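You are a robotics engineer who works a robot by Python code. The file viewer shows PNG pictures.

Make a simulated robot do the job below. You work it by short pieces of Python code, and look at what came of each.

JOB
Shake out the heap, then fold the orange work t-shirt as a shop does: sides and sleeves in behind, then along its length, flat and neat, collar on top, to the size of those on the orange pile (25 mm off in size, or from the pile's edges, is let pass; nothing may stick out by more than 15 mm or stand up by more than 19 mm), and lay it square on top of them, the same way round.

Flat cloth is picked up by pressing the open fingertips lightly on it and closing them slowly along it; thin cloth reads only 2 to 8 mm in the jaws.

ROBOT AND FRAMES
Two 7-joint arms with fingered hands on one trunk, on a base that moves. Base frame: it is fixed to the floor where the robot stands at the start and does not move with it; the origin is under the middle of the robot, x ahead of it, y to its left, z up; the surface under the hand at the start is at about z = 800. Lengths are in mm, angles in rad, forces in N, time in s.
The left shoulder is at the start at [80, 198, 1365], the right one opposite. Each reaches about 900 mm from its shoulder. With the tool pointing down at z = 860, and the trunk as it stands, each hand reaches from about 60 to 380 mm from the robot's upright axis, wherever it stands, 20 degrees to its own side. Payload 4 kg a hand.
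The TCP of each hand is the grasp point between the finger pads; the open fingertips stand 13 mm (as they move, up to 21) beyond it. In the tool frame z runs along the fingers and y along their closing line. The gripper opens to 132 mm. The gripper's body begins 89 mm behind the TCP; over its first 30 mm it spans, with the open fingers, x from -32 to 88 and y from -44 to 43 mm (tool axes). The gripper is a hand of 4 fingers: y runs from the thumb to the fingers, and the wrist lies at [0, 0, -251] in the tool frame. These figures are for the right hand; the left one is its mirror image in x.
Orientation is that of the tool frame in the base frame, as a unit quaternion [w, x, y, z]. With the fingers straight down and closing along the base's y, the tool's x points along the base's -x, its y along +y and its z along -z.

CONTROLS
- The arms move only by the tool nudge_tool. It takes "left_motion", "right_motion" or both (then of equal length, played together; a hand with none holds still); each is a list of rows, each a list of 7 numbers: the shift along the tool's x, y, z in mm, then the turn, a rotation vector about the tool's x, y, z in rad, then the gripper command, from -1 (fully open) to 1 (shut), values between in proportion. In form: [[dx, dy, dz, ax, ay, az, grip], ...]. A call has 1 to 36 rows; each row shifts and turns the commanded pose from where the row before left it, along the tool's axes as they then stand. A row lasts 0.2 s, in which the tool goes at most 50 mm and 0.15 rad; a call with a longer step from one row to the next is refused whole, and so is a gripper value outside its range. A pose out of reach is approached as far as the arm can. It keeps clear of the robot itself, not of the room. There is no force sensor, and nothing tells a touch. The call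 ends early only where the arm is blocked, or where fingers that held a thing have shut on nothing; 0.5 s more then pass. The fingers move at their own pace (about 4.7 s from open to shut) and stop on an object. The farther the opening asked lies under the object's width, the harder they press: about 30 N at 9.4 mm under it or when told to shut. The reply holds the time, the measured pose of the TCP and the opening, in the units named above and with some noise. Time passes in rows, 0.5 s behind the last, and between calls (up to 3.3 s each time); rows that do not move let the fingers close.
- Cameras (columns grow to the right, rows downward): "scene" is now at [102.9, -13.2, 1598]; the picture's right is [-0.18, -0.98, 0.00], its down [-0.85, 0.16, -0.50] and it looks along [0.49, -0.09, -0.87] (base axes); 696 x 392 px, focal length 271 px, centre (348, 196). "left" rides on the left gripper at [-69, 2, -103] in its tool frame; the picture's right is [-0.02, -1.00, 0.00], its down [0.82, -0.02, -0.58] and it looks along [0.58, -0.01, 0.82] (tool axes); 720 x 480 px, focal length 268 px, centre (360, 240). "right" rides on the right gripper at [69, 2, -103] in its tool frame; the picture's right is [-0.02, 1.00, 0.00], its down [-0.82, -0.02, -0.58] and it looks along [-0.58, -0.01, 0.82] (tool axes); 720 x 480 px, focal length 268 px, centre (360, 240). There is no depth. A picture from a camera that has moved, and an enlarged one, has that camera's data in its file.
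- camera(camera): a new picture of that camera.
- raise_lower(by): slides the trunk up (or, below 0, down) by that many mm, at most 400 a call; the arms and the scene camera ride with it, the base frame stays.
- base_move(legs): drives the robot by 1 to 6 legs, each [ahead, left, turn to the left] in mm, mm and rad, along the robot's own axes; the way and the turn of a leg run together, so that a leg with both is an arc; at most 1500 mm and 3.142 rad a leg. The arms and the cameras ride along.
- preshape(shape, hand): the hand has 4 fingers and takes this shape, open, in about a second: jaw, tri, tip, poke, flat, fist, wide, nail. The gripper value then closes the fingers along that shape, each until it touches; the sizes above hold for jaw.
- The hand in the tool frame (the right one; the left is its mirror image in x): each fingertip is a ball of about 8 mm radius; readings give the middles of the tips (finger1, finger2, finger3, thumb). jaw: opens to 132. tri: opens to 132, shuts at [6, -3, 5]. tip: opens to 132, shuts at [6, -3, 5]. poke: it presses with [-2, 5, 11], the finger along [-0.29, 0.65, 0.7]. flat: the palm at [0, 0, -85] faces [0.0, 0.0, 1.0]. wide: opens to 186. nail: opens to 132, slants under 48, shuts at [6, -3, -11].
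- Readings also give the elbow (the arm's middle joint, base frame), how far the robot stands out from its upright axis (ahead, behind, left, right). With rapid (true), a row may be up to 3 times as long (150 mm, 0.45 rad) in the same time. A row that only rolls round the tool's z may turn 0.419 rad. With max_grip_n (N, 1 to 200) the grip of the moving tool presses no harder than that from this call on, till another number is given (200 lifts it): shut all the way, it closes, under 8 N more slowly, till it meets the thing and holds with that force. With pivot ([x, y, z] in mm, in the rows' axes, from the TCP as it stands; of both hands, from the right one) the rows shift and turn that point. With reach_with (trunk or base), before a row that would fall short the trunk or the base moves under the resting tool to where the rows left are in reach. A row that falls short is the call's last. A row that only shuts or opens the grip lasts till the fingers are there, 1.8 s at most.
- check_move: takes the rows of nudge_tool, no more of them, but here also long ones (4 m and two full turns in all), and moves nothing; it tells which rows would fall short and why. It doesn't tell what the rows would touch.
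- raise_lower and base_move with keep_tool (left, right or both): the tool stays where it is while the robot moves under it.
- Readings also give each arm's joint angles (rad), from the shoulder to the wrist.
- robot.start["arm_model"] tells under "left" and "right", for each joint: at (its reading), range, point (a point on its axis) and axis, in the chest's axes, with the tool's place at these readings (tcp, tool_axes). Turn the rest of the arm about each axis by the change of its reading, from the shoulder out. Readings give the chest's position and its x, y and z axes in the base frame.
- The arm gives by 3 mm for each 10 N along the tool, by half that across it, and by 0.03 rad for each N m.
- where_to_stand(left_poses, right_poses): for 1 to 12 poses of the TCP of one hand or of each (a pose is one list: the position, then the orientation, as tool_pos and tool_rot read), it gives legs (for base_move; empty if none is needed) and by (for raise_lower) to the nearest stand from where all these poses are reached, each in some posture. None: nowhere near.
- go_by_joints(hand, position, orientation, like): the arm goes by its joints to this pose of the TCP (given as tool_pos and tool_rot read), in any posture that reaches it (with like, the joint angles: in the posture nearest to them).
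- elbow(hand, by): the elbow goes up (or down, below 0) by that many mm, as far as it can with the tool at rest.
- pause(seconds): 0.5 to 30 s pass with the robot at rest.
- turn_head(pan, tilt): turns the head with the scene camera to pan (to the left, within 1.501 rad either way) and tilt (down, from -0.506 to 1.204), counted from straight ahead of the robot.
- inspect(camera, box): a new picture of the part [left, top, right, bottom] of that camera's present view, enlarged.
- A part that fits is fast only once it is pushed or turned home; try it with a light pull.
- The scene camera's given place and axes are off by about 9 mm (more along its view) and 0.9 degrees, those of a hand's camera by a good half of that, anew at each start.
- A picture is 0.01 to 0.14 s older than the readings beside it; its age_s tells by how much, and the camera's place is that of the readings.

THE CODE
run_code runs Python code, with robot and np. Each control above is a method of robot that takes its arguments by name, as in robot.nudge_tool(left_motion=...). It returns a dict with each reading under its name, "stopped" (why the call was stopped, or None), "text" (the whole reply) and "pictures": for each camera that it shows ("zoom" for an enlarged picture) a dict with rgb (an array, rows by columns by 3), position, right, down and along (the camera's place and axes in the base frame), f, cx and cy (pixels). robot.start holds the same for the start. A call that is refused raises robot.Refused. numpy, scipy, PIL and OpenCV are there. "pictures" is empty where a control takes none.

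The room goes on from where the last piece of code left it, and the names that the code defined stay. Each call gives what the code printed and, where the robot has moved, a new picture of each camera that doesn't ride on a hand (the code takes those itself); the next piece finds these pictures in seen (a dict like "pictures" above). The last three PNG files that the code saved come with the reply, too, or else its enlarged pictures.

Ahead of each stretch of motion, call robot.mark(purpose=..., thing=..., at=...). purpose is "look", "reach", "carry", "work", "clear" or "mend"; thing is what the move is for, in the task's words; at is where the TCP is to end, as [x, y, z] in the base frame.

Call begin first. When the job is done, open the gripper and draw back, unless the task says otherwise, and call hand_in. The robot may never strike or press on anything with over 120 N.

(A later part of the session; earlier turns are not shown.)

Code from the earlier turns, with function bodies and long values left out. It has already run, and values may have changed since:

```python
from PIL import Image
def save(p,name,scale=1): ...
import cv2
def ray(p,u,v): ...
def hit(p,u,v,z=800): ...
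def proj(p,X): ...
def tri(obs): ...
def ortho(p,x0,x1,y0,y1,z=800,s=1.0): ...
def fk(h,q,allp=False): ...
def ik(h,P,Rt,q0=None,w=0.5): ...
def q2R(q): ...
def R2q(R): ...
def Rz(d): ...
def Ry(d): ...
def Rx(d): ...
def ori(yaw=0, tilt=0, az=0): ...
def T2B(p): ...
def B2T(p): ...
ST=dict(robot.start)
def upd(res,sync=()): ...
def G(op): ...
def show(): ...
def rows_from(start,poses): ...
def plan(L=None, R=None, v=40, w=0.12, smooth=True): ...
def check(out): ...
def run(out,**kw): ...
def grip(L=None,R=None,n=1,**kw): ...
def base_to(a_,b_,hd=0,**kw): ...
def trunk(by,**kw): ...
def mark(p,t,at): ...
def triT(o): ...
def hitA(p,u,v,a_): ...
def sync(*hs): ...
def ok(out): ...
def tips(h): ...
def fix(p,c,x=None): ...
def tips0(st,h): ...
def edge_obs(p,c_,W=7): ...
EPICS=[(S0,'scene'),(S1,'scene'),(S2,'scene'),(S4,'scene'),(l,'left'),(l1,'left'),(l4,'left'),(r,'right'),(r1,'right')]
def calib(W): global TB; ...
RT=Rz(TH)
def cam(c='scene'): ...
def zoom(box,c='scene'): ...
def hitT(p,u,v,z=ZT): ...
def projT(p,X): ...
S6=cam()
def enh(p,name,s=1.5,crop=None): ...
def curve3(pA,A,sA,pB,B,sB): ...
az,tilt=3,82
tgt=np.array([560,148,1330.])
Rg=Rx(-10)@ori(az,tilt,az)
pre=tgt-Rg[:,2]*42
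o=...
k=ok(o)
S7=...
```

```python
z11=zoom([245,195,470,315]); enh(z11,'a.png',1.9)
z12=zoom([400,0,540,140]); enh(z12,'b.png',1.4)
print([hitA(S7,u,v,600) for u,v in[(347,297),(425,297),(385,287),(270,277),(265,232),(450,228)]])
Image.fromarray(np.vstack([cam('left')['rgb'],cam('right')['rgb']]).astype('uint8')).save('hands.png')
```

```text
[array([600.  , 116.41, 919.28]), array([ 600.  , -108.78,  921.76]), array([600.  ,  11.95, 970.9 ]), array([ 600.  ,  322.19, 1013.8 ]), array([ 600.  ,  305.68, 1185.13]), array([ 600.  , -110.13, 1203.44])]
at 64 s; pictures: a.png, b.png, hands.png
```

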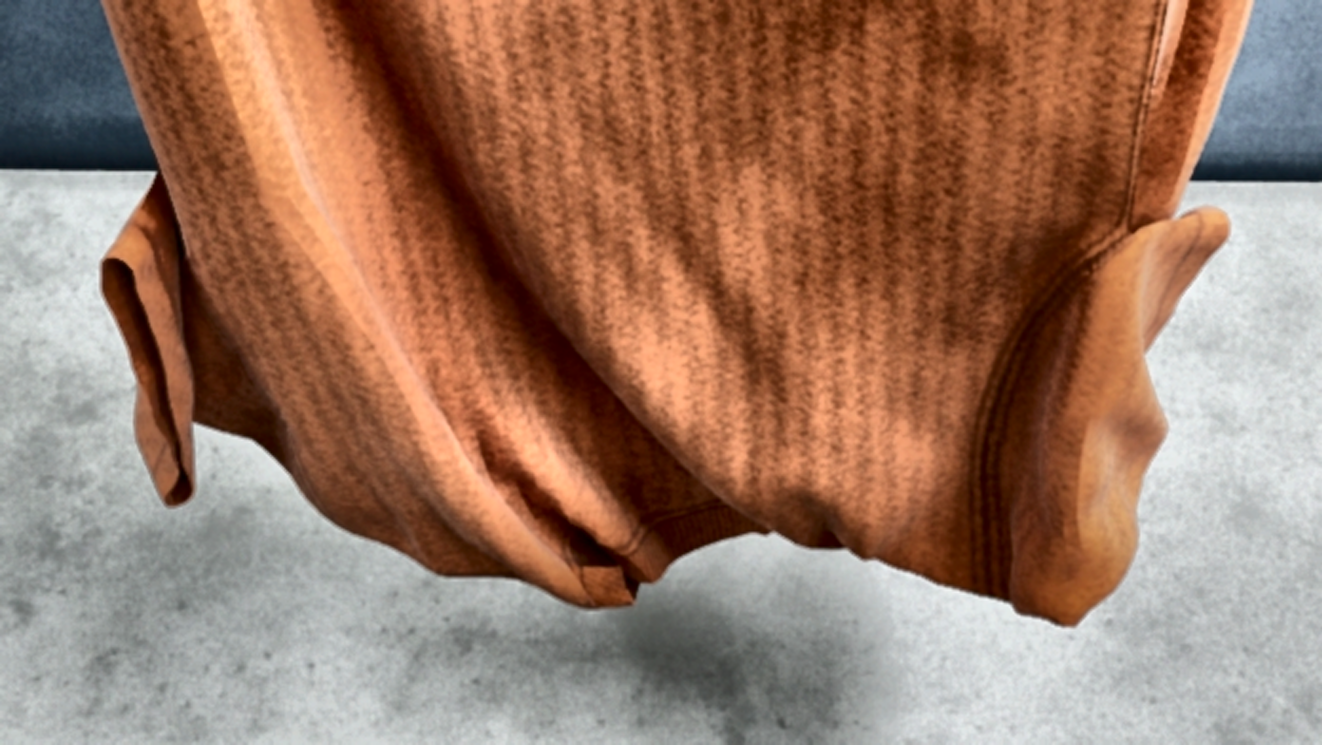

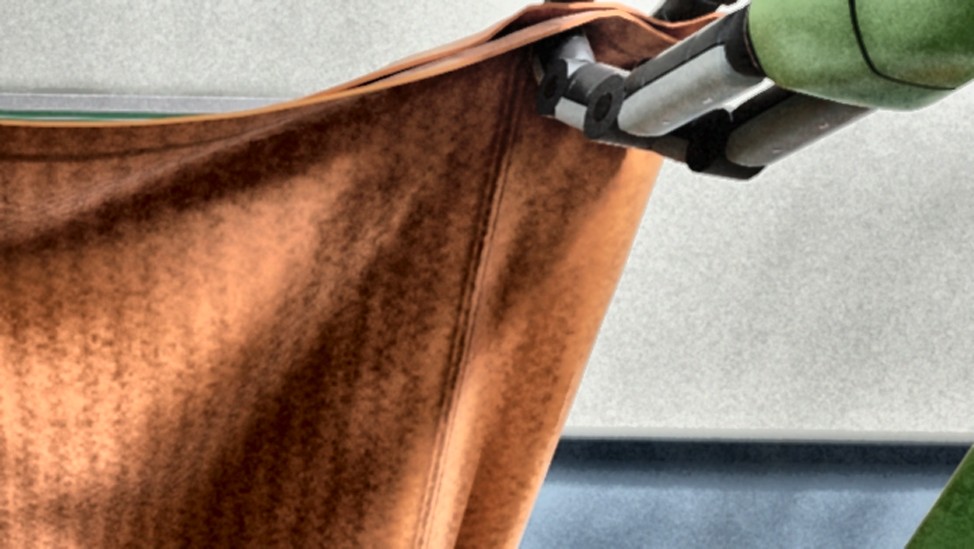

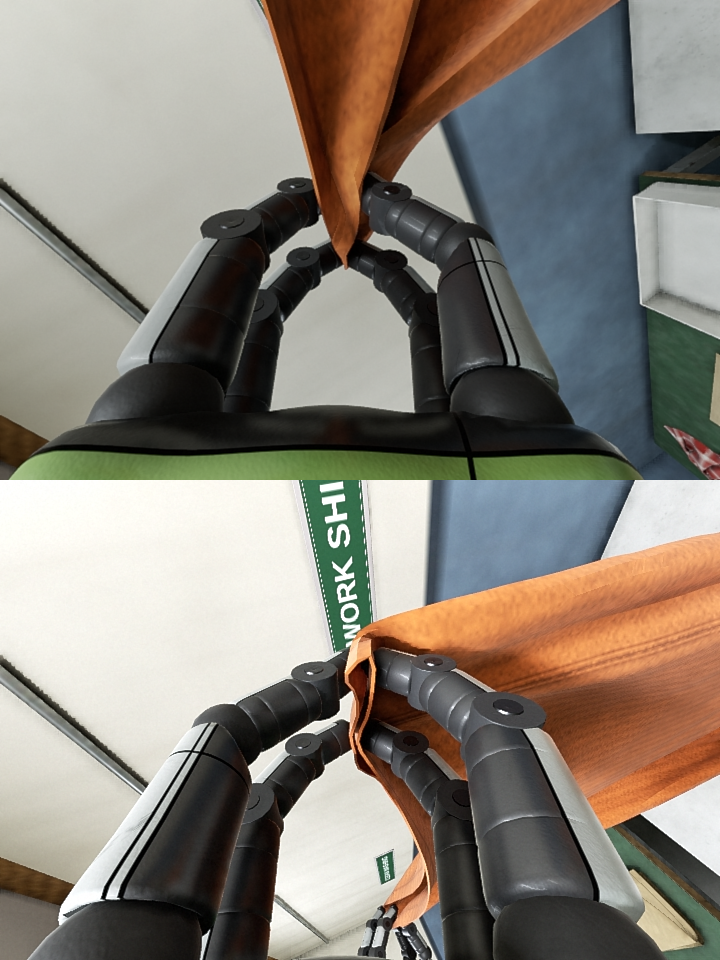

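```python
sync()
def both(a_,z_,tilt,bc=124,hw=205,yl=235,yr=90,g=1): return ([a_,bc+hw,z_],ori(yl,tilt,0),g),([a_,bc-hw,z_],ori(yr,tilt,0),g)
W=[both(800,1540,75),both(815,1505,72),both(730,1415,65),both(600,1290,55),both(480,1150,35),both(390,1020,10),both(360,890,0)]
o=plan(L=[w[0] for w in W],R=[w[1] for w in W],v=35,w=0.12); k=ok(o); print(len(o['left']),k)
```

```text
34 (True, '')
at 64 s; pictures: scene
```

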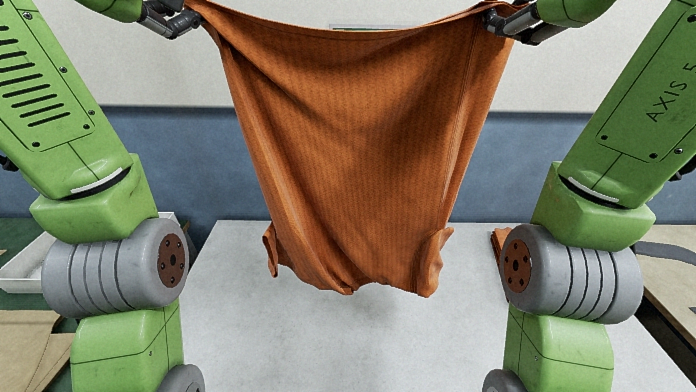

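```python
mark('work','lay the t-shirt out on the table',[360,-81,890])
run(o); upd(robot.turn_head(pan=0.0,tilt=1.0)); show()
S8=cam(); save(S8,'a.png',1.7)
```

```text
t 73.4 stopped None base T [ 44.17 123.83] hdg -0.6 chest z 1362.1
left T [360.19 329.45 890.1 ] cmd [360. 329. 890.] z [ 0.01 -0.   -1.  ] y [ 0.82 -0.57  0.01] open 0.0 q [0.045, -0.794, 0.909, 1.77, 2.232, 2.398, 1.585] elb [  56.91  317.81 1082.  ]
right T [358.29 -84.35 890.5 ] cmd [360. -81. 890.] z [ 0. -0. -1.] y [-1. -0. -0.] open 0.0 q [0.03, -0.794, 0.927, 1.751, 2.225, 2.407, -0.96] elb [  56.19  -72.48 1083.  ]
at 74 s; pictures: scene, a.png
```

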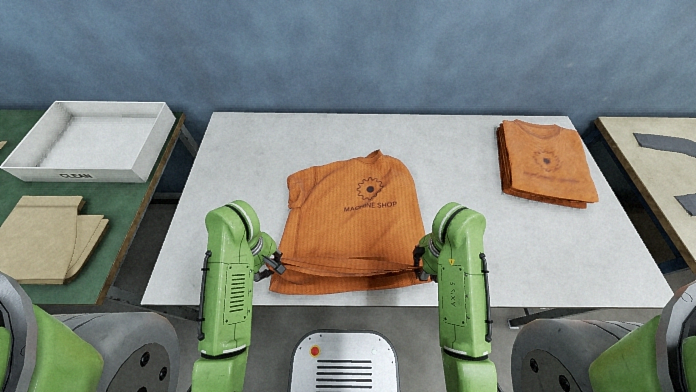

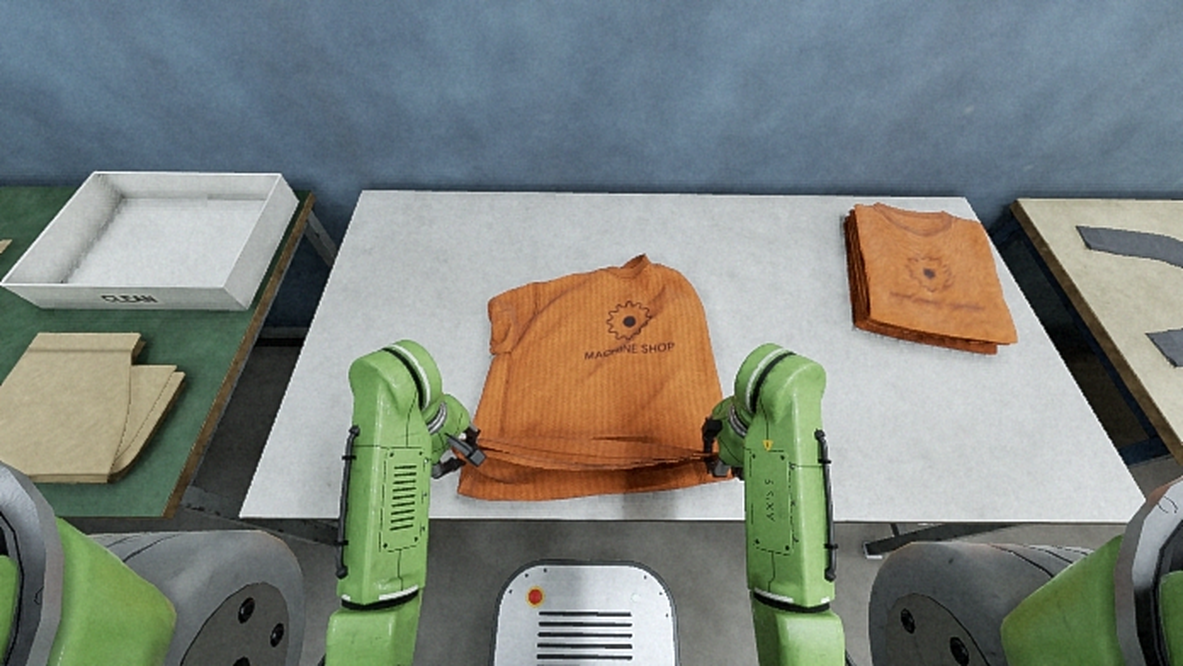

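```python
def orthoT(p,a0,a1,b0,b1,z=803,s=2.0,grid=50,name=None,en=False):
    xs=a1-np.arange(int((a1-a0)*s))/s; ys=b1-np.arange(int((b1-b0)*s))/s
    X,Y=np.meshgrid(xs,ys,indexing='ij'); P=np.stack([X,Y,np.full_like(X,z)],-1)
    uv=projT(p,P).astype(np.float32); uv[((P@RT.T-p['position'])@p['along'])<=0]=-10
    im=cv2.remap(np.asarray(p['rgb']).astype('uint8'),uv[...,0],uv[...,1],cv2.INTER_CUBIC)
    if en:
        lab=cv2.cvtColor(im,cv2.COLOR_RGB2LAB); lab[...,0]=cv2.createCLAHE(2,(4,4)).apply(lab[...,0]); im=cv2.cvtColor(lab,cv2.COLOR_LAB2RGB)
    if grid:
        ov=im.copy()
        for A in range(int(np.ceil(a0/grid))*grid,int(a1)+1,grid): y=int(round((a1-A)*s)); cv2.line(ov,(0,y),(im.shape[1],y),(0,0,255),1)
        for B in range(int(np.ceil(b0/grid))*grid,int(b1)+1,grid): x=int(round((b1-B)*s)); cv2.line(ov,(x,0),(x,im.shape[0]),(0,0,255),1)
        im=cv2.addWeighted(im,.75,ov,.25,0)
        for A in range(int(np.ceil(a0/grid))*grid,int(a1)+1,grid): cv2.putText(im,str(A),(2,int((a1-A)*s)-2),0,.42,(0,0,200),1)
        for B in range(int(np.ceil(b0/grid))*grid,int(b1)+1,grid): cv2.putText(im,str(B),(int((b1-B)*s)+2,12),0,.42,(0,0,200),1)
    if name: Image.fromarray(im).save(name)
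    return im
def zoomT(a0,a1,b0,b1,z=803,c='scene',P=None):
    P=P or cam(c); uv=projT(P,[[a0,b0,z],[a0,b1,z],[a1,b0,z],[a1,b1,z]]); Hh,Ww=P['rgb'].shape[:2]
    return zoom([max(0,uv[:,0].min()),max(0,uv[:,1].min()),min(Ww,uv[:,0].max()+1),min(Hh,uv[:,1].max()+1)],c)
z13=zoomT(520,880,-130,360); orthoT(z13,500,900,-150,400,s=2.2,name='a.png'); enh(z13,'b.png',1.8)
zp=zoomT(560,1020,-800,-380,z=830); orthoT(zp,560,1040,-820,-360,z=853,s=2,name='c.png')
```

```text
at 74 s; pictures: a.png, b.png, c.png
```

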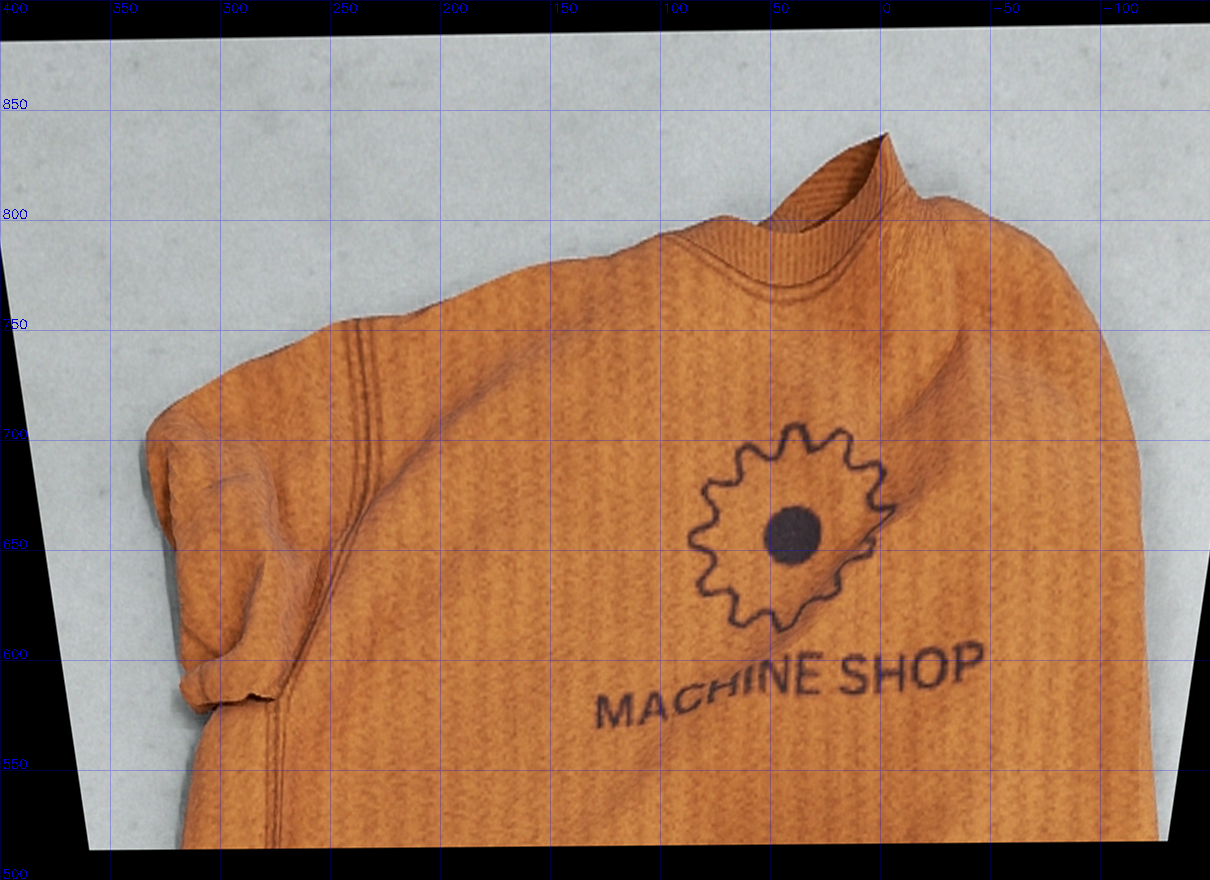

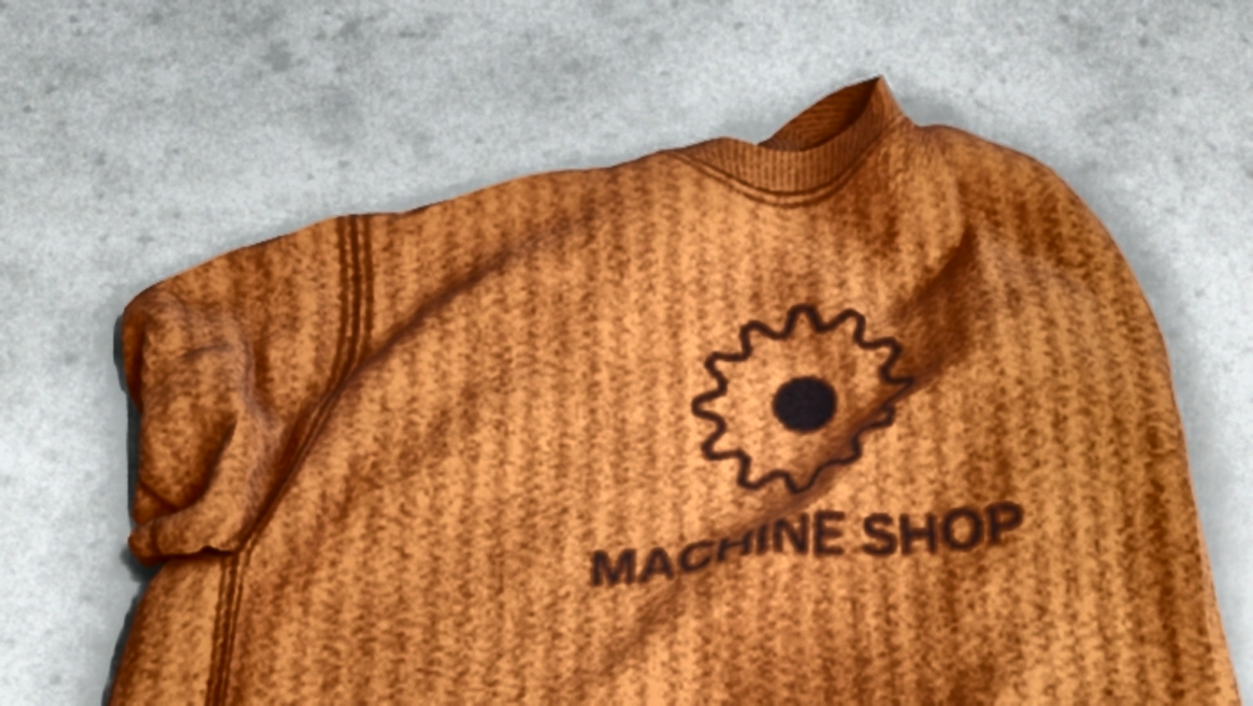

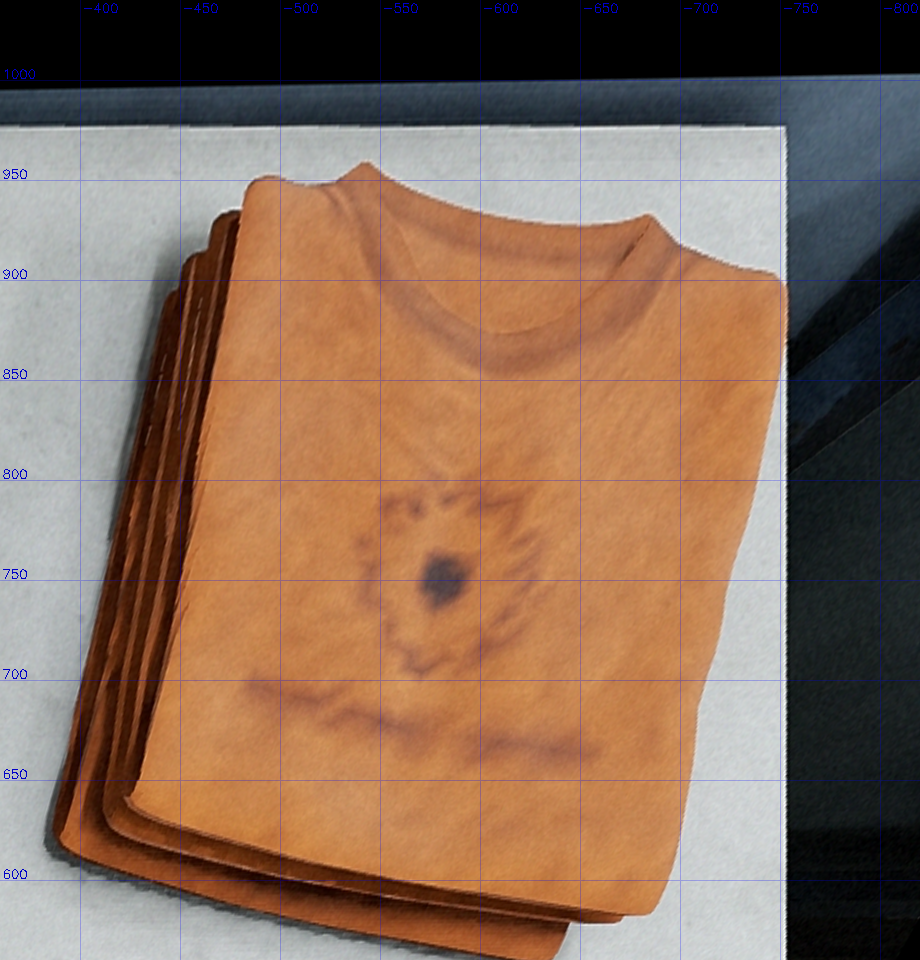

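```python
sync()
mark('clear','hem of the t-shirt',[380,340,980])
grip(L=G(50),R=G(50),n=1)
o=plan(L=[([385,345,985],ori(195),G(70))],R=[([385,-95,985],ori(55),G(70))],v=30,w=0.14); print(ok(o)); run(o)
mark('reach','left shoulder of the t-shirt',[745,222,812])
base_to(170,124,0); show()
o=plan(L=[([680,250,950],ori(125),G(70)),([742,222,880],ori(106),G(70))],v=40,w=0.14); k=ok(o); print(k, ok(plan(L=[([680,250,950],ori(125),G(70)),([742,222,880],ori(106),G(70)),([742,222,808],None,None)])))
if k[0]:
    run(o); show(); l14=cam('left'); save(l14,'a.png',1.6)
```

```text
(True, '')
t 78.8 stopped None base T [166.12 123.94] hdg -0.0 chest z 1368.5
left T [511.77 347.5  983.3 ] cmd [511.77 347.5  983.3 ] z [-0.01 -0.   -1.  ] y [ 0.26 -0.96  0.  ] open 69.3 q [0.096, -0.939, 1.429, 1.52, 1.986, 2.709, 0.581] elb [ 219.77  318.83 1138.  ]
right T [515.67 -90.66 984.8 ] cmd [515.67 -90.66 984.8 ] z [-0.01 -0.   -1.  ] y [-0.83  0.56  0.01] open 68.9 q [0.066, -0.874, 1.36, 1.564, 1.873, 2.831, -0.73] elb [ 226.98  -72.91 1129.  ]
(True, '') (True, '')
t 82.4 stopped None base T [165.9  123.97] hdg -0.0 chest z 1368.5
left T [740.79 222.31 880.9 ] cmd [742. 222. 880.] z [-0.  0. -1.] y [-0.96 -0.27  0.  ] open 69.3 q [-0.201, 0.215, 0.801, 0.63, 2.47, 2.019, -0.197] elb [ 437.94  283.1  1147.  ]
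right T [513.62 -91.17 985.3 ] cmd [515.67 -90.66 984.8 ] z [-0.01  0.   -1.  ] y [-0.83  0.56  0.01] open 68.9 q [0.066, -0.88, 1.36, 1.569, 1.873, 2.831, -0.73] elb [ 225.71  -72.3  1129.  ]
at 82 s; pictures: scene, a.png
```

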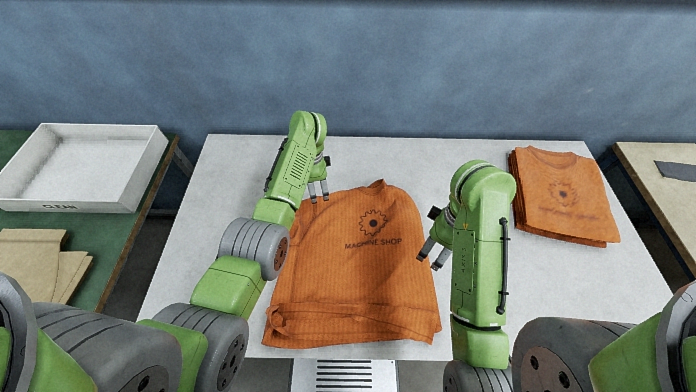

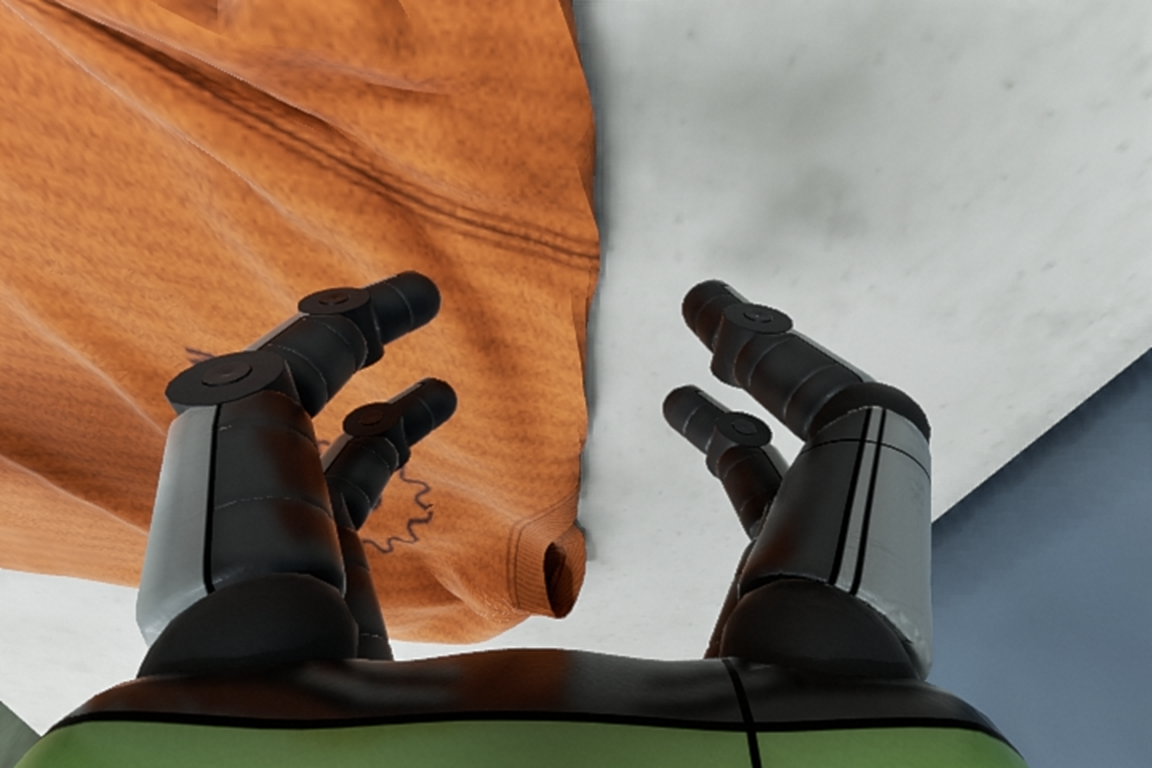

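```python
print(triT([(z13,347/1.8,214/1.8),(l14,596/1.6,257/1.6)]))
print(triT([(z13,880/1.8,76/1.8),(l14,565/1.6,615/1.6)]))
S9=cam(); EPICS+= [(S8['raw'],'scene'),(S9['raw'],'scene'),(l14['raw'],'left'),(S6['raw'],'scene')]
lz=zoom([280,60,460,260],'left'); enh(lz,'a.png',1.5)
s=calib(4)
```

```text
(array([750.21, 238.55, 810.44]), array([0.9, 0.9]))
(array([808.63,   2.72, 838.3 ]), array([0.2, 0.2]))
501 {'scene': array([-1.22,  0.31, -0.97, -4.24,  3.88,  2.8 ]), 'left': array([ 0.54,  0.16, -0.2 ,  4.92,  4.39, -7.05]), 'right': array([ 0.12, -0.11, -0.12,  1.49,  2.44,  5.07])} [ 278.21 1041.04 -815.85  687.28    0.03  798.85] [[ 390.44   57.    890.3 ]
 [ 405.08  -24.64  812.93]
 [ 639.13 -422.76  854.25]
 [ 588.31  137.71 1337.6 ]] med 0.13657567588583824
at 82 s; pictures: a.png
```

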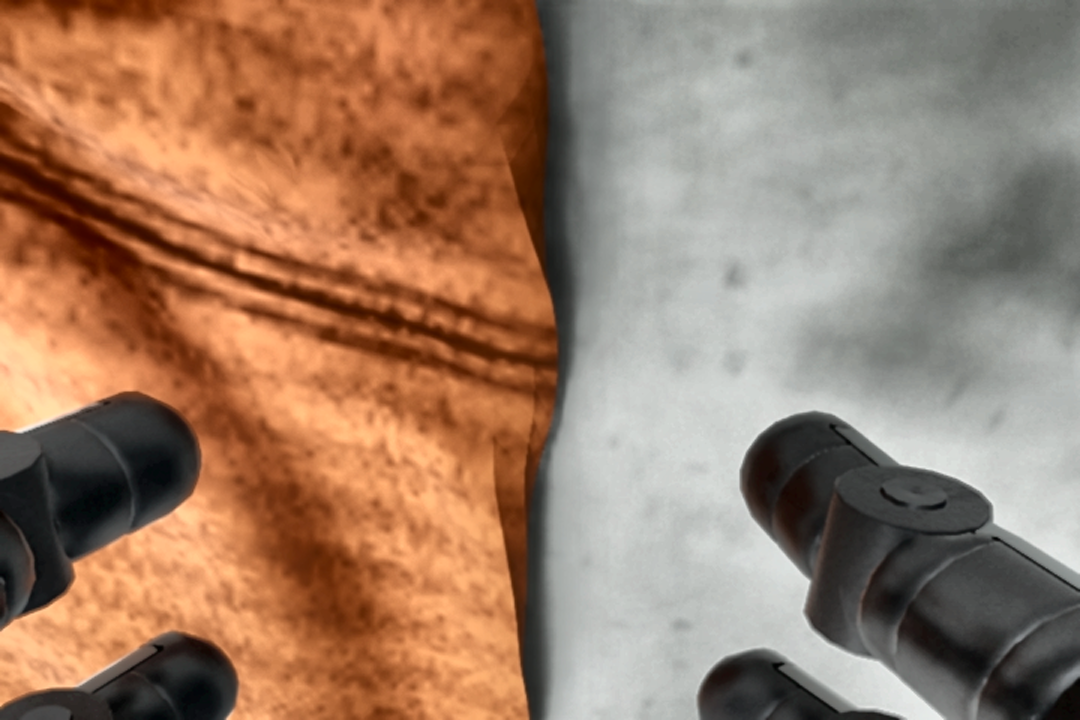

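```python
sync()
mark('reach','left shoulder of the t-shirt',[748,230,811])
run(plan(L=[([748,230,825],None,G(62),3),([748,230,811],None,G(62),2)],smooth=False)); show()
save(cam('left'),'a.png',1.2)
grip(L=1,n=2); show(); print(ST['left_fingertips'])
save(cam('left'),'b.png',1.2)
mark('work','shake out the t-shirt',[735,228,900])
run(plan(L=[([735,228,900],None,1)],v=25)); show()
save(cam('left'),'c.png',1.2)
```

```text
t 83.8 stopped None base T [165.9  123.97] hdg -0.0 chest z 1368.7
left T [748.03 230.05 814.8 ] cmd [748. 230. 811.] z [-0. -0. -1.] y [-0.96 -0.27  0.  ] open 61.6 q [-0.182, 0.354, 0.546, 0.564, 2.597, 1.766, -0.091] elb [ 453.42  284.29 1135.  ]
right T [512.73 -91.06 985.6 ] cmd [513.62 -91.17 985.3 ] z [-0. -0. -1.] y [-0.82  0.57  0.  ] open 68.9 q [0.066, -0.878, 1.358, 1.569, 1.874, 2.829, -0.73] elb [ 225.71  -72.3  1129.  ]
t 87.4 stopped None base T [165.9  123.97] hdg -0.0 chest z 1368.5
left T [748.76 229.77 814.3 ] cmd [748. 230. 811.] z [-0. -0. -1.] y [-0.96 -0.27  0.  ] open 0.0 q [-0.18, 0.354, 0.545, 0.565, 2.601, 1.763, -0.089] elb [ 453.42  284.29 1135.  ]
right T [513.21 -91.21 985.4 ] cmd [513.62 -91.17 985.3 ] z [-0.01  0.   -1.  ] y [-0.83  0.56  0.01] open 68.9 q [0.066, -0.878, 1.36, 1.566, 1.873, 2.831, -0.73] elb [ 225.71  -72.3  1129.  ]
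[[-17.9, 16.7, 4.5], [17.7, 13.5, 5.4], [17.5, -1.7, 5.2], [-19.2, 0.0, 5.2]]
t 88.9 stopped None base T [165.9  123.97] hdg -0.0 chest z 1372.1
left T [734.4  228.12 900.6 ] cmd [735. 228. 900.] z [ 0.  0. -1.] y [-0.96 -0.27  0.  ] open 0.0 q [-0.192, 0.162, 0.871, 0.661, 2.431, 2.089, -0.244] elb [ 430.62  285.83 1151.  ]
right T [513.59 -91.07 985.4 ] cmd [513.62 -91.17 985.3 ] z [-0.01  0.   -1.  ] y [-0.83  0.56  0.01] open 68.9 q [0.066, -0.855, 1.321, 1.587, 1.861, 2.845, -0.744] elb [ 226.65  -71.97 1128.  ]
at 89 s; pictures: scene, a.png, b.png, c.png
```

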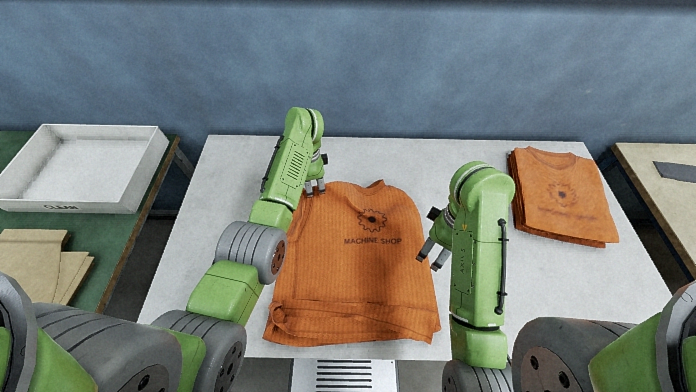

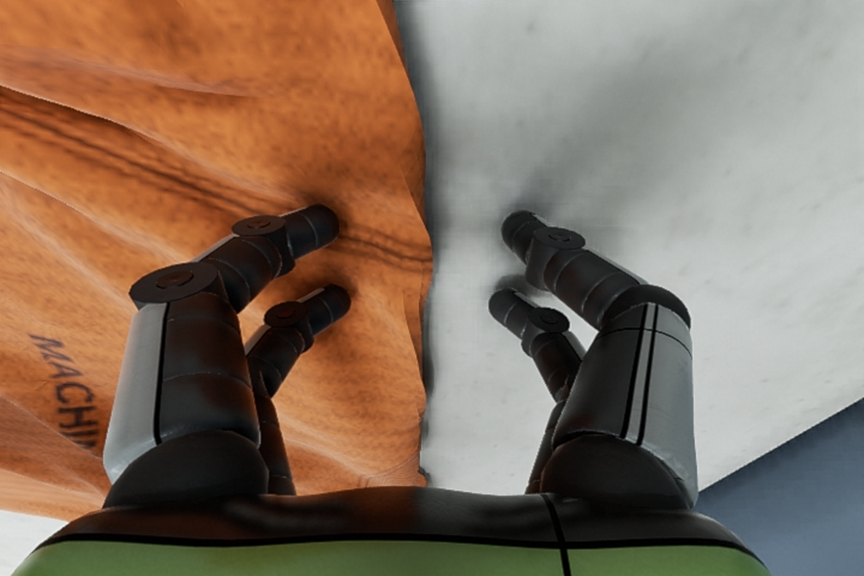

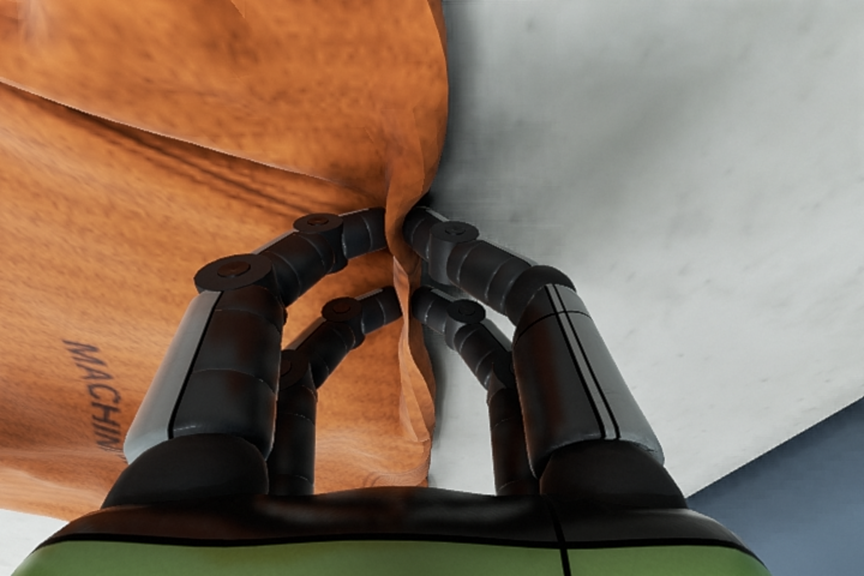

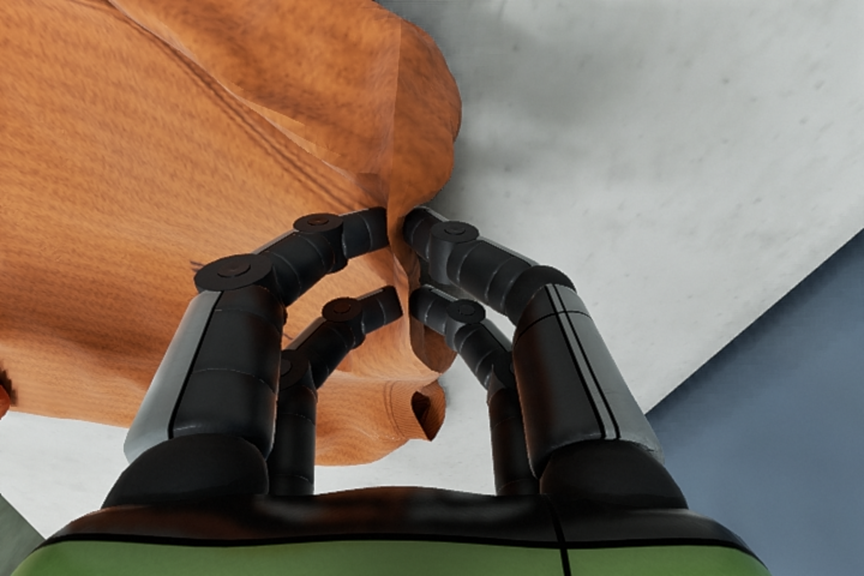

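```python
o=plan(L=[([735,225,1050],ori(95,15,0),1),([750,215,1300],ori(70,52,-5),1),([750,205,1650],ori(35,75,-10),1)],v=45,w=0.14); k=ok(o); print(k)
if k[0]:
    mark('work','shake out the t-shirt',[750,205,1650])
    run(o); upd(robot.turn_head(pan=0.0,tilt=0.45)); show()
    S10=cam(); z14=zoom([230,40,460,280]); enh(z14,'a.png',1.9); save(cam('left'),'b.png',1.4)
```

```text
(True, '')
t 95.1 stopped None base T [165.9  123.97] hdg -0.0 chest z 1366.6
left T [ 748.63  206.3  1650.1 ] cmd [ 750.  205. 1650.] z [ 0.95 -0.17 -0.26] y [-0.06  0.73 -0.68] open 0.0 q [-0.274, 0.949, 1.388, 0.794, 2.204, 2.297, -1.62] elb [ 468.69  258.92 1411.  ]
right T [513.59 -91.07 985.3 ] cmd [513.62 -91.17 985.3 ] z [-0.01  0.   -1.  ] y [-0.83  0.56  0.01] open 68.9 q [0.066, -0.888, 1.375, 1.56, 1.874, 2.829, -0.728] elb [ 225.71  -72.3  1129.  ]
at 96 s; pictures: scene, a.png, b.png
```

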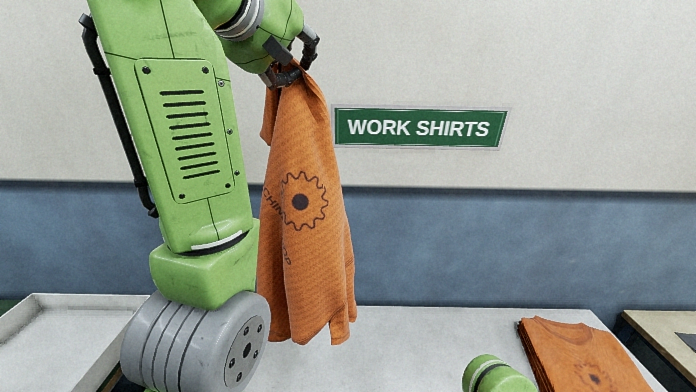

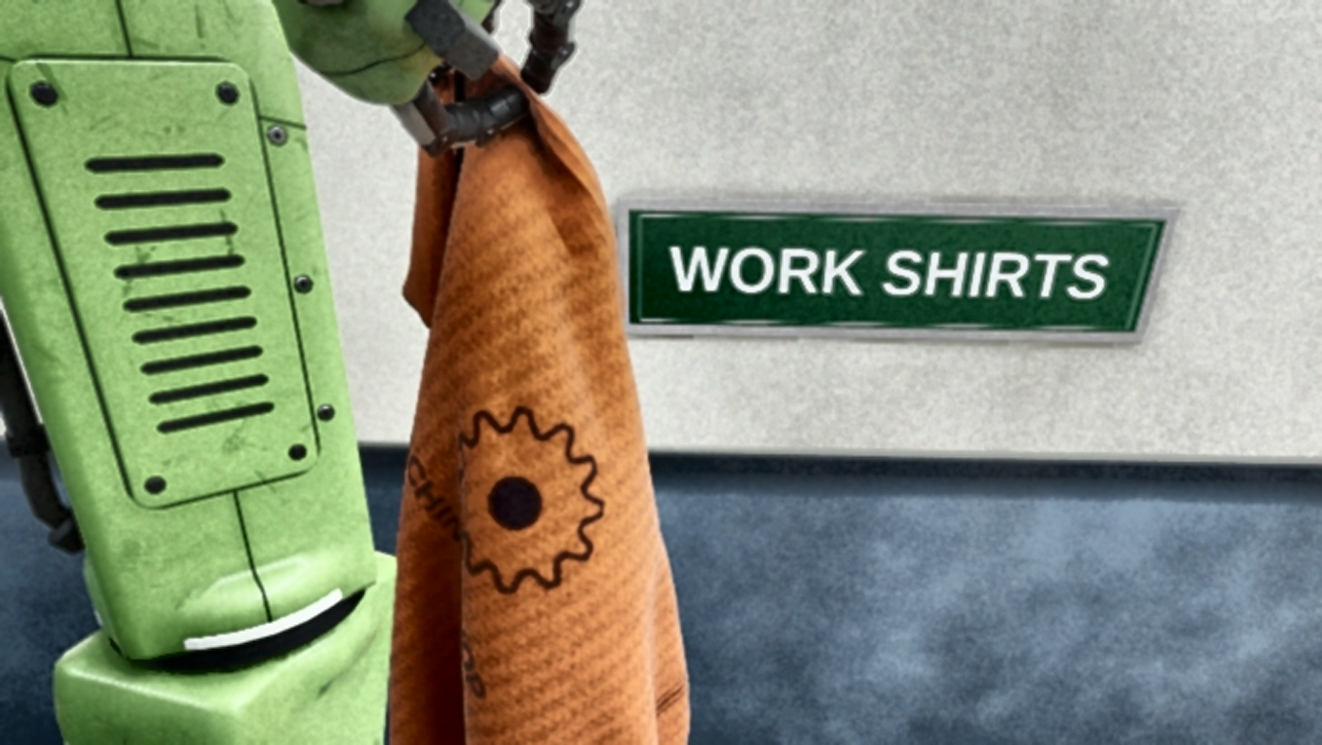

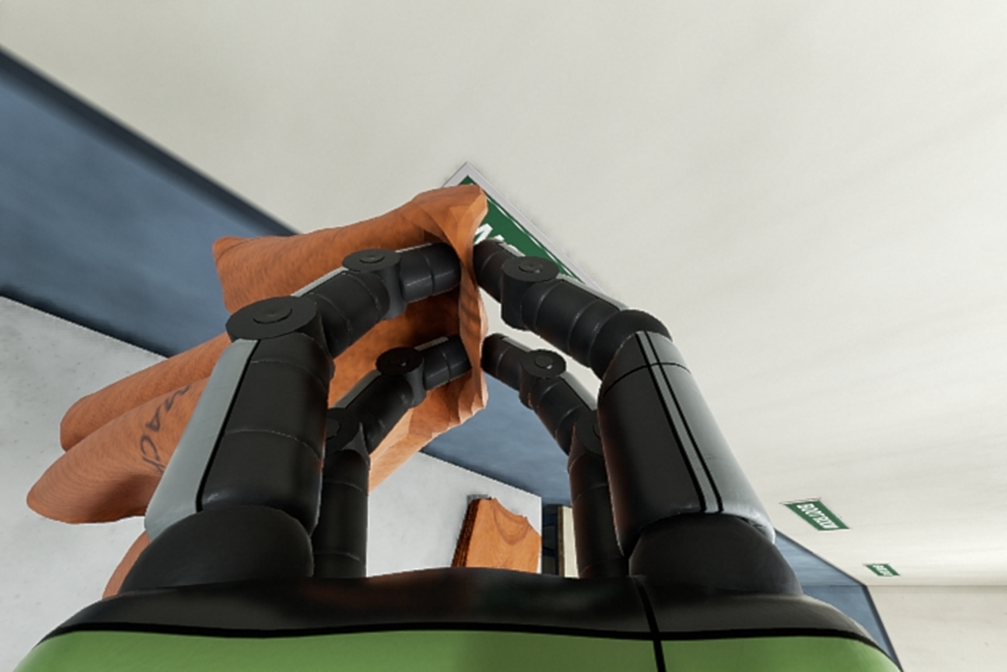

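```python
sync()
for azl,azr,tr in[(-50,40,72),(-45,35,72),(-40,35,72),(-40,30,70)]:
    Rl=Rz(azl+10)@ori(35,75,-10)
    o=plan(L=[([750,200,1650],Rz((azl+10)/2)@ori(35,75,-10),1),([745,190,1650],Rl,1)],R=[([600,-70,1110],ori(45,38,25),G(70)),([650,-10,1290],ori(azr,tr,azr),G(70))],v=40,w=0.14); k=ok(o); print(azl,azr,k)
    if k[0]: break
if k[0]:
    mark('reach','right shoulder of the t-shirt',[740,100,1270])
    run(o); show()
    z14=zoom([270,110,440,350]); enh(z14,'a.png',1.9); r14=cam('right'); save(r14,'b.png',1.6)
```

```text
-50 40 (False, "left hand would fall short: row 8, 9, 10 (row 8: joint 5 at its end (1 is at the shoulder); short by 2.0 mm and 0.052 rad; another posture of the arm  | right hand would fall short: row 2, 3, 4, 5, 6 (row 2: the arm would meet the robot's body; short by 31.0 mm and 0.14 rad; another posture of the arm ")
-45 35 (False, "left hand would fall short: row 10 (row 10: joint 5 at its end (1 is at the shoulder); short by 2.0 mm and 0.052 rad; another posture of the arm reach | right hand would fall short: row 2, 3, 4, 5, 6 (row 2: the arm would meet the robot's body; short by 31.0 mm and 0.14 rad; another posture of the arm ")
-40 35 (False, "right hand would fall short: row 2, 3, 4, 5, 6 (row 2: the arm would meet the robot's body; short by 31.0 mm and 0.14 rad; another posture of the arm ")
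-40 30 (False, "right hand would fall short: row 2, 3, 4, 5 (row 2: the arm would meet the robot's body; short by 31.0 mm and 0.14 rad; another posture of the arm rea")
at 97 s; pictures: scene
```

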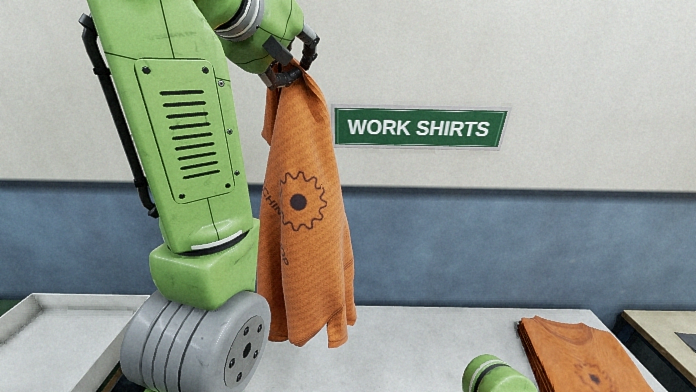

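```python
for azl,azr,tr in[(-40,45,72),(-40,40,72),(-40,35,72),(-40,30,70)]:
    Rl=Rz(azl+10)@ori(35,75,-10)
    o=plan(L=[([750,200,1650],Rz((azl+10)/2)@ori(35,75,-10),1),([745,190,1650],Rl,1)],R=[([650,-90,1030],ori(45,35,5),G(70)),([670,-20,1290],ori(azr,tr,azr),G(70))],v=40,w=0.14); k=ok(o); print(azl,azr,k)
    if k[0]: break
if k[0]:
    mark('reach','right shoulder of the t-shirt',[740,100,1270])
    run(o); show()
    z14=zoom([270,110,440,350]); enh(z14,'a.png',1.9); r14=cam('right'); save(r14,'b.png',1.6)
```

```text
-40 45 (False, 'right hand would fall short: row 10, 11, 12 (row 10: joint 4, 5 at its end (1 is at the shoulder); short by 32.0 mm and 0.105 rad; another posture of ')
-40 40 (False, 'right hand would fall short: row 10, 11, 12 (row 10: joint 4, 5 at its end (1 is at the shoulder); short by 18.0 mm and 0.07 rad; another posture of t')
-40 35 (False, 'right hand would fall short: row 10, 11, 12 (row 10: joint 4, 5 at its end (1 is at the shoulder); short by 8.0 mm and 0.035 rad; another posture of t')
-40 30 (False, 'right hand would fall short: row 12 (row 12: joint 4, 5 at its end (1 is at the shoulder); short by 36.0 mm and 0.122 rad; another posture of the arm ')
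at 97 s; pictures: scene
```

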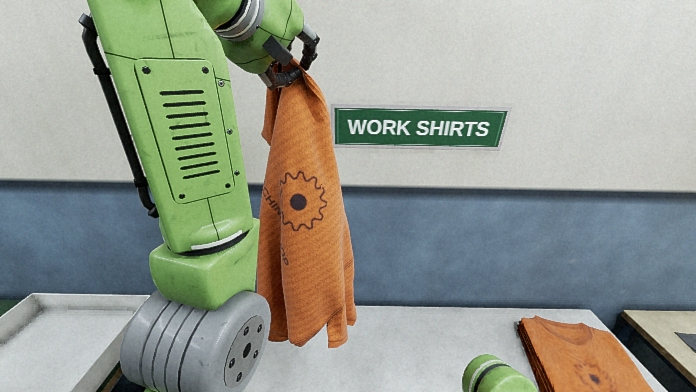

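```python
tgt=np.array([760,110,1270.])
for azr in (20,30,40,50,60):
  row=[]
  for tr in (50,60,70,80):
    Rg=ori(azr,tr,azr); pre=tgt-Rg[:,2]*110
    k=ok(plan(R=[([660,-70,1030],ori(45,30,5),G(70)),(pre,Rg,G(70)),(tgt,Rg,None)],v=40,w=0.14)); row.append(k[0] or k[1][29:45])
  print(azr,row)
```

```text
20 [True, True, True, True]
30 [True, True, True, 'row 10, 11, 12, ']
40 [True, True, 'row 12, 15 (row ', 'row 9, 10, 11, 1']
50 [True, 'row 12, 14, 15 (', 'row 10, 11, 12, ', 'row 9, 10, 11, 1']
60 [True, 'row 11, 12, 14, ', 'row 10, 11, 12, ', 'row 9, 10, 11, 1']
at 97 s; pictures: scene
```

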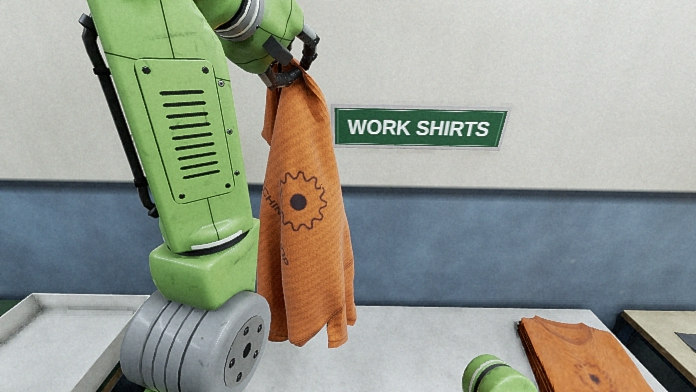

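```python
azl=-40; Rl=Rz(azl+10)@ori(35,75,-10); Rg=ori(50,52,50); pre=np.array([690,-10,1330.])
o=plan(L=[([750,200,1650],Rz((azl+10)/2)@ori(35,75,-10),1),([745,190,1650],Rl,1)],R=[([670,-70,1030],ori(45,30,5),G(70)),(pre,Rg,G(70))],v=40,w=0.14); k=ok(o); print(k)
if not k[0]:
    Rg=ori(42,56,42); pre=np.array([700,-10,1320.])
    o=plan(L=[([750,200,1650],Rz((azl+10)/2)@ori(35,75,-10),1),([745,190,1650],Rl,1)],R=[([670,-70,1030],ori(45,30,5),G(70)),(pre,Rg,G(70))],v=40,w=0.14); k=ok(o); print(k)
if k[0]:
    mark('reach','right shoulder of the t-shirt',[750,100,1270])
    run(o); show()
    z14=zoom([270,110,440,350]); enh(z14,'a.png',1.9); r14=cam('right'); save(r14,'b.png',1.6)
```

```text
(True, '')
t 100.2 stopped None base T [165.9  123.97] hdg -0.0 chest z 1366.0
left T [ 743.85  190.64 1650.  ] cmd [ 745.  190. 1650.] z [ 0.75 -0.61 -0.26] y [ 0.3   0.67 -0.68] open 0.0 q [0.068, 1.548, 0.094, 1.705, 2.871, 2.606, -1.705] elb [ 576.1   345.39 1410.  ]
right T [ 690.23   -8.58 1329.7 ] cmd [ 690.  -10. 1330.] z [ 0.51  0.6  -0.62] y [-0.76  0.65  0.  ] open 68.9 q [0.271, 0.119, 1.297, 1.396, 2.77, 2.885, -0.089] elb [ 430.53 -124.37 1209.  ]
at 101 s; pictures: scene, a.png, b.png
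```

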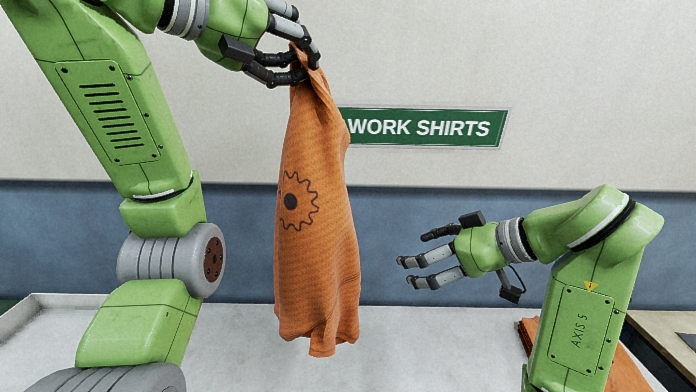

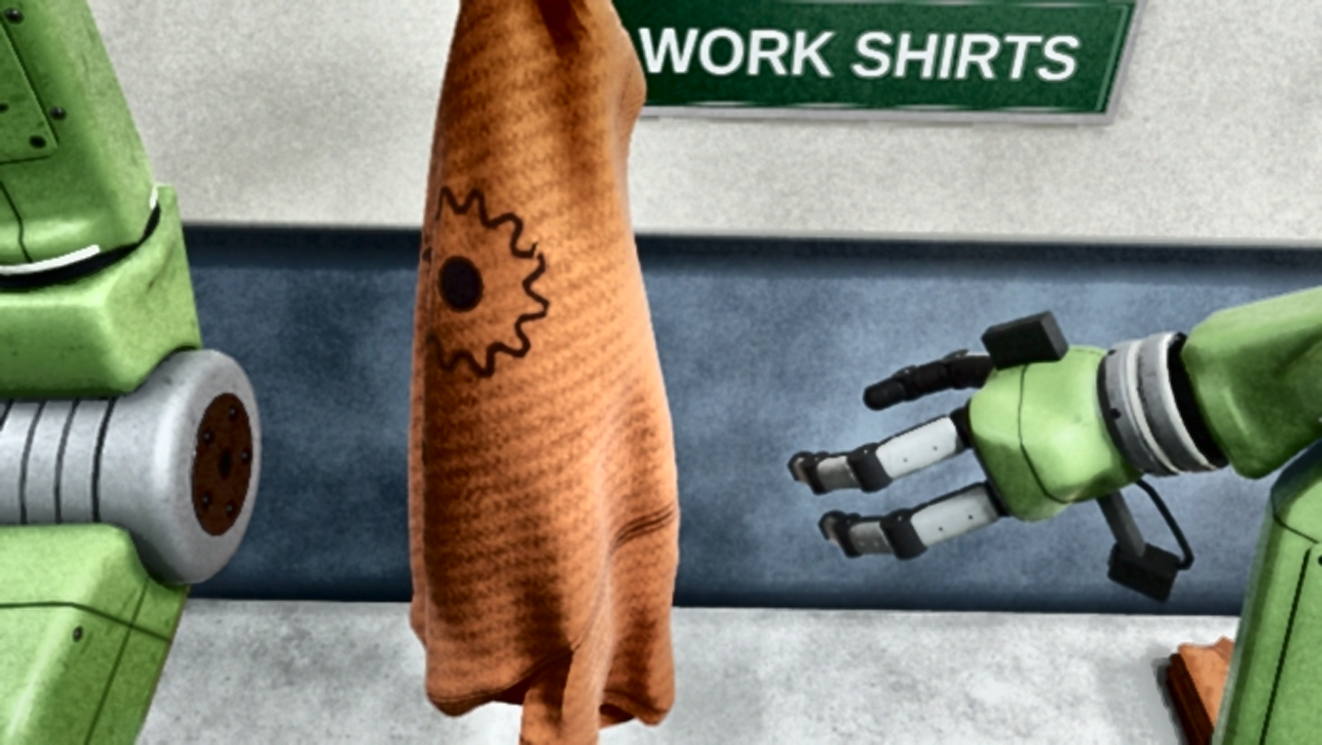

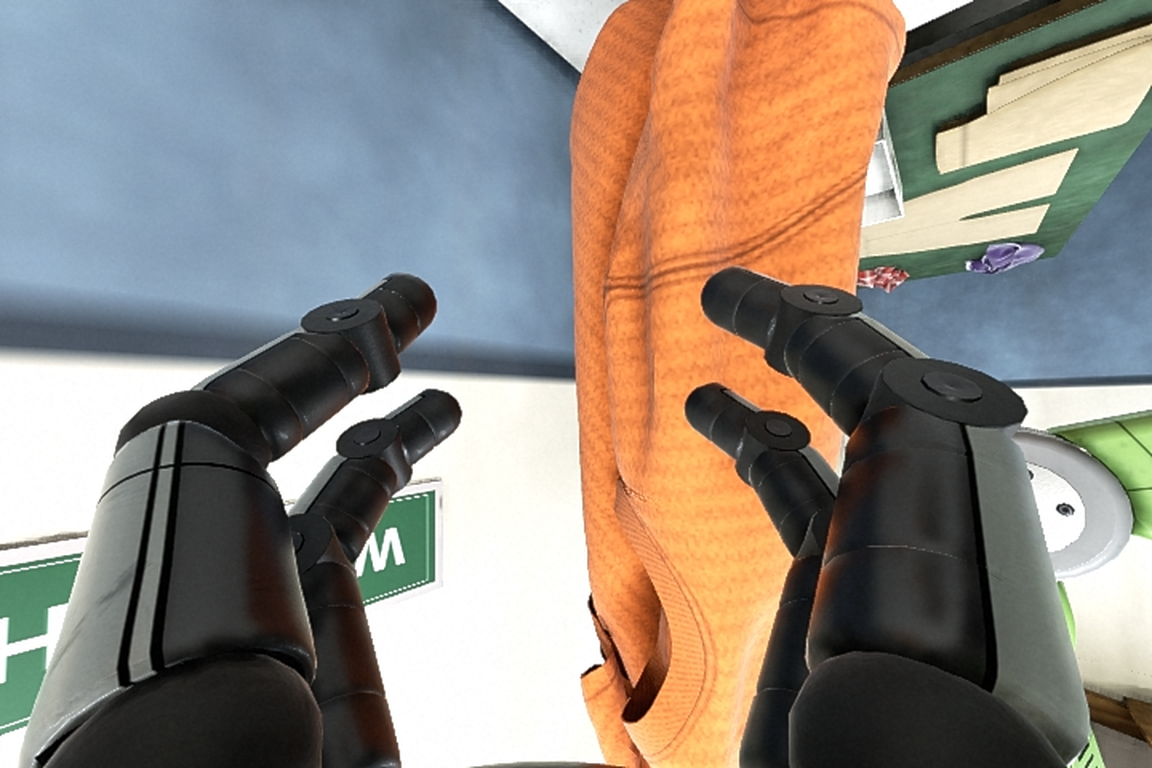

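```python
r15=zoom([330,110,470,330],'right'); enh(r15,'b.png',1.5)
z15=zoom([315,245,385,325]); enh(z15,'a.png',1.5)
r16=zoom([330,290,470,480],'right'); enh(r16,'c.png',1.4)
```

```text
at 101 s; pictures: b.png, a.png, c.png
```

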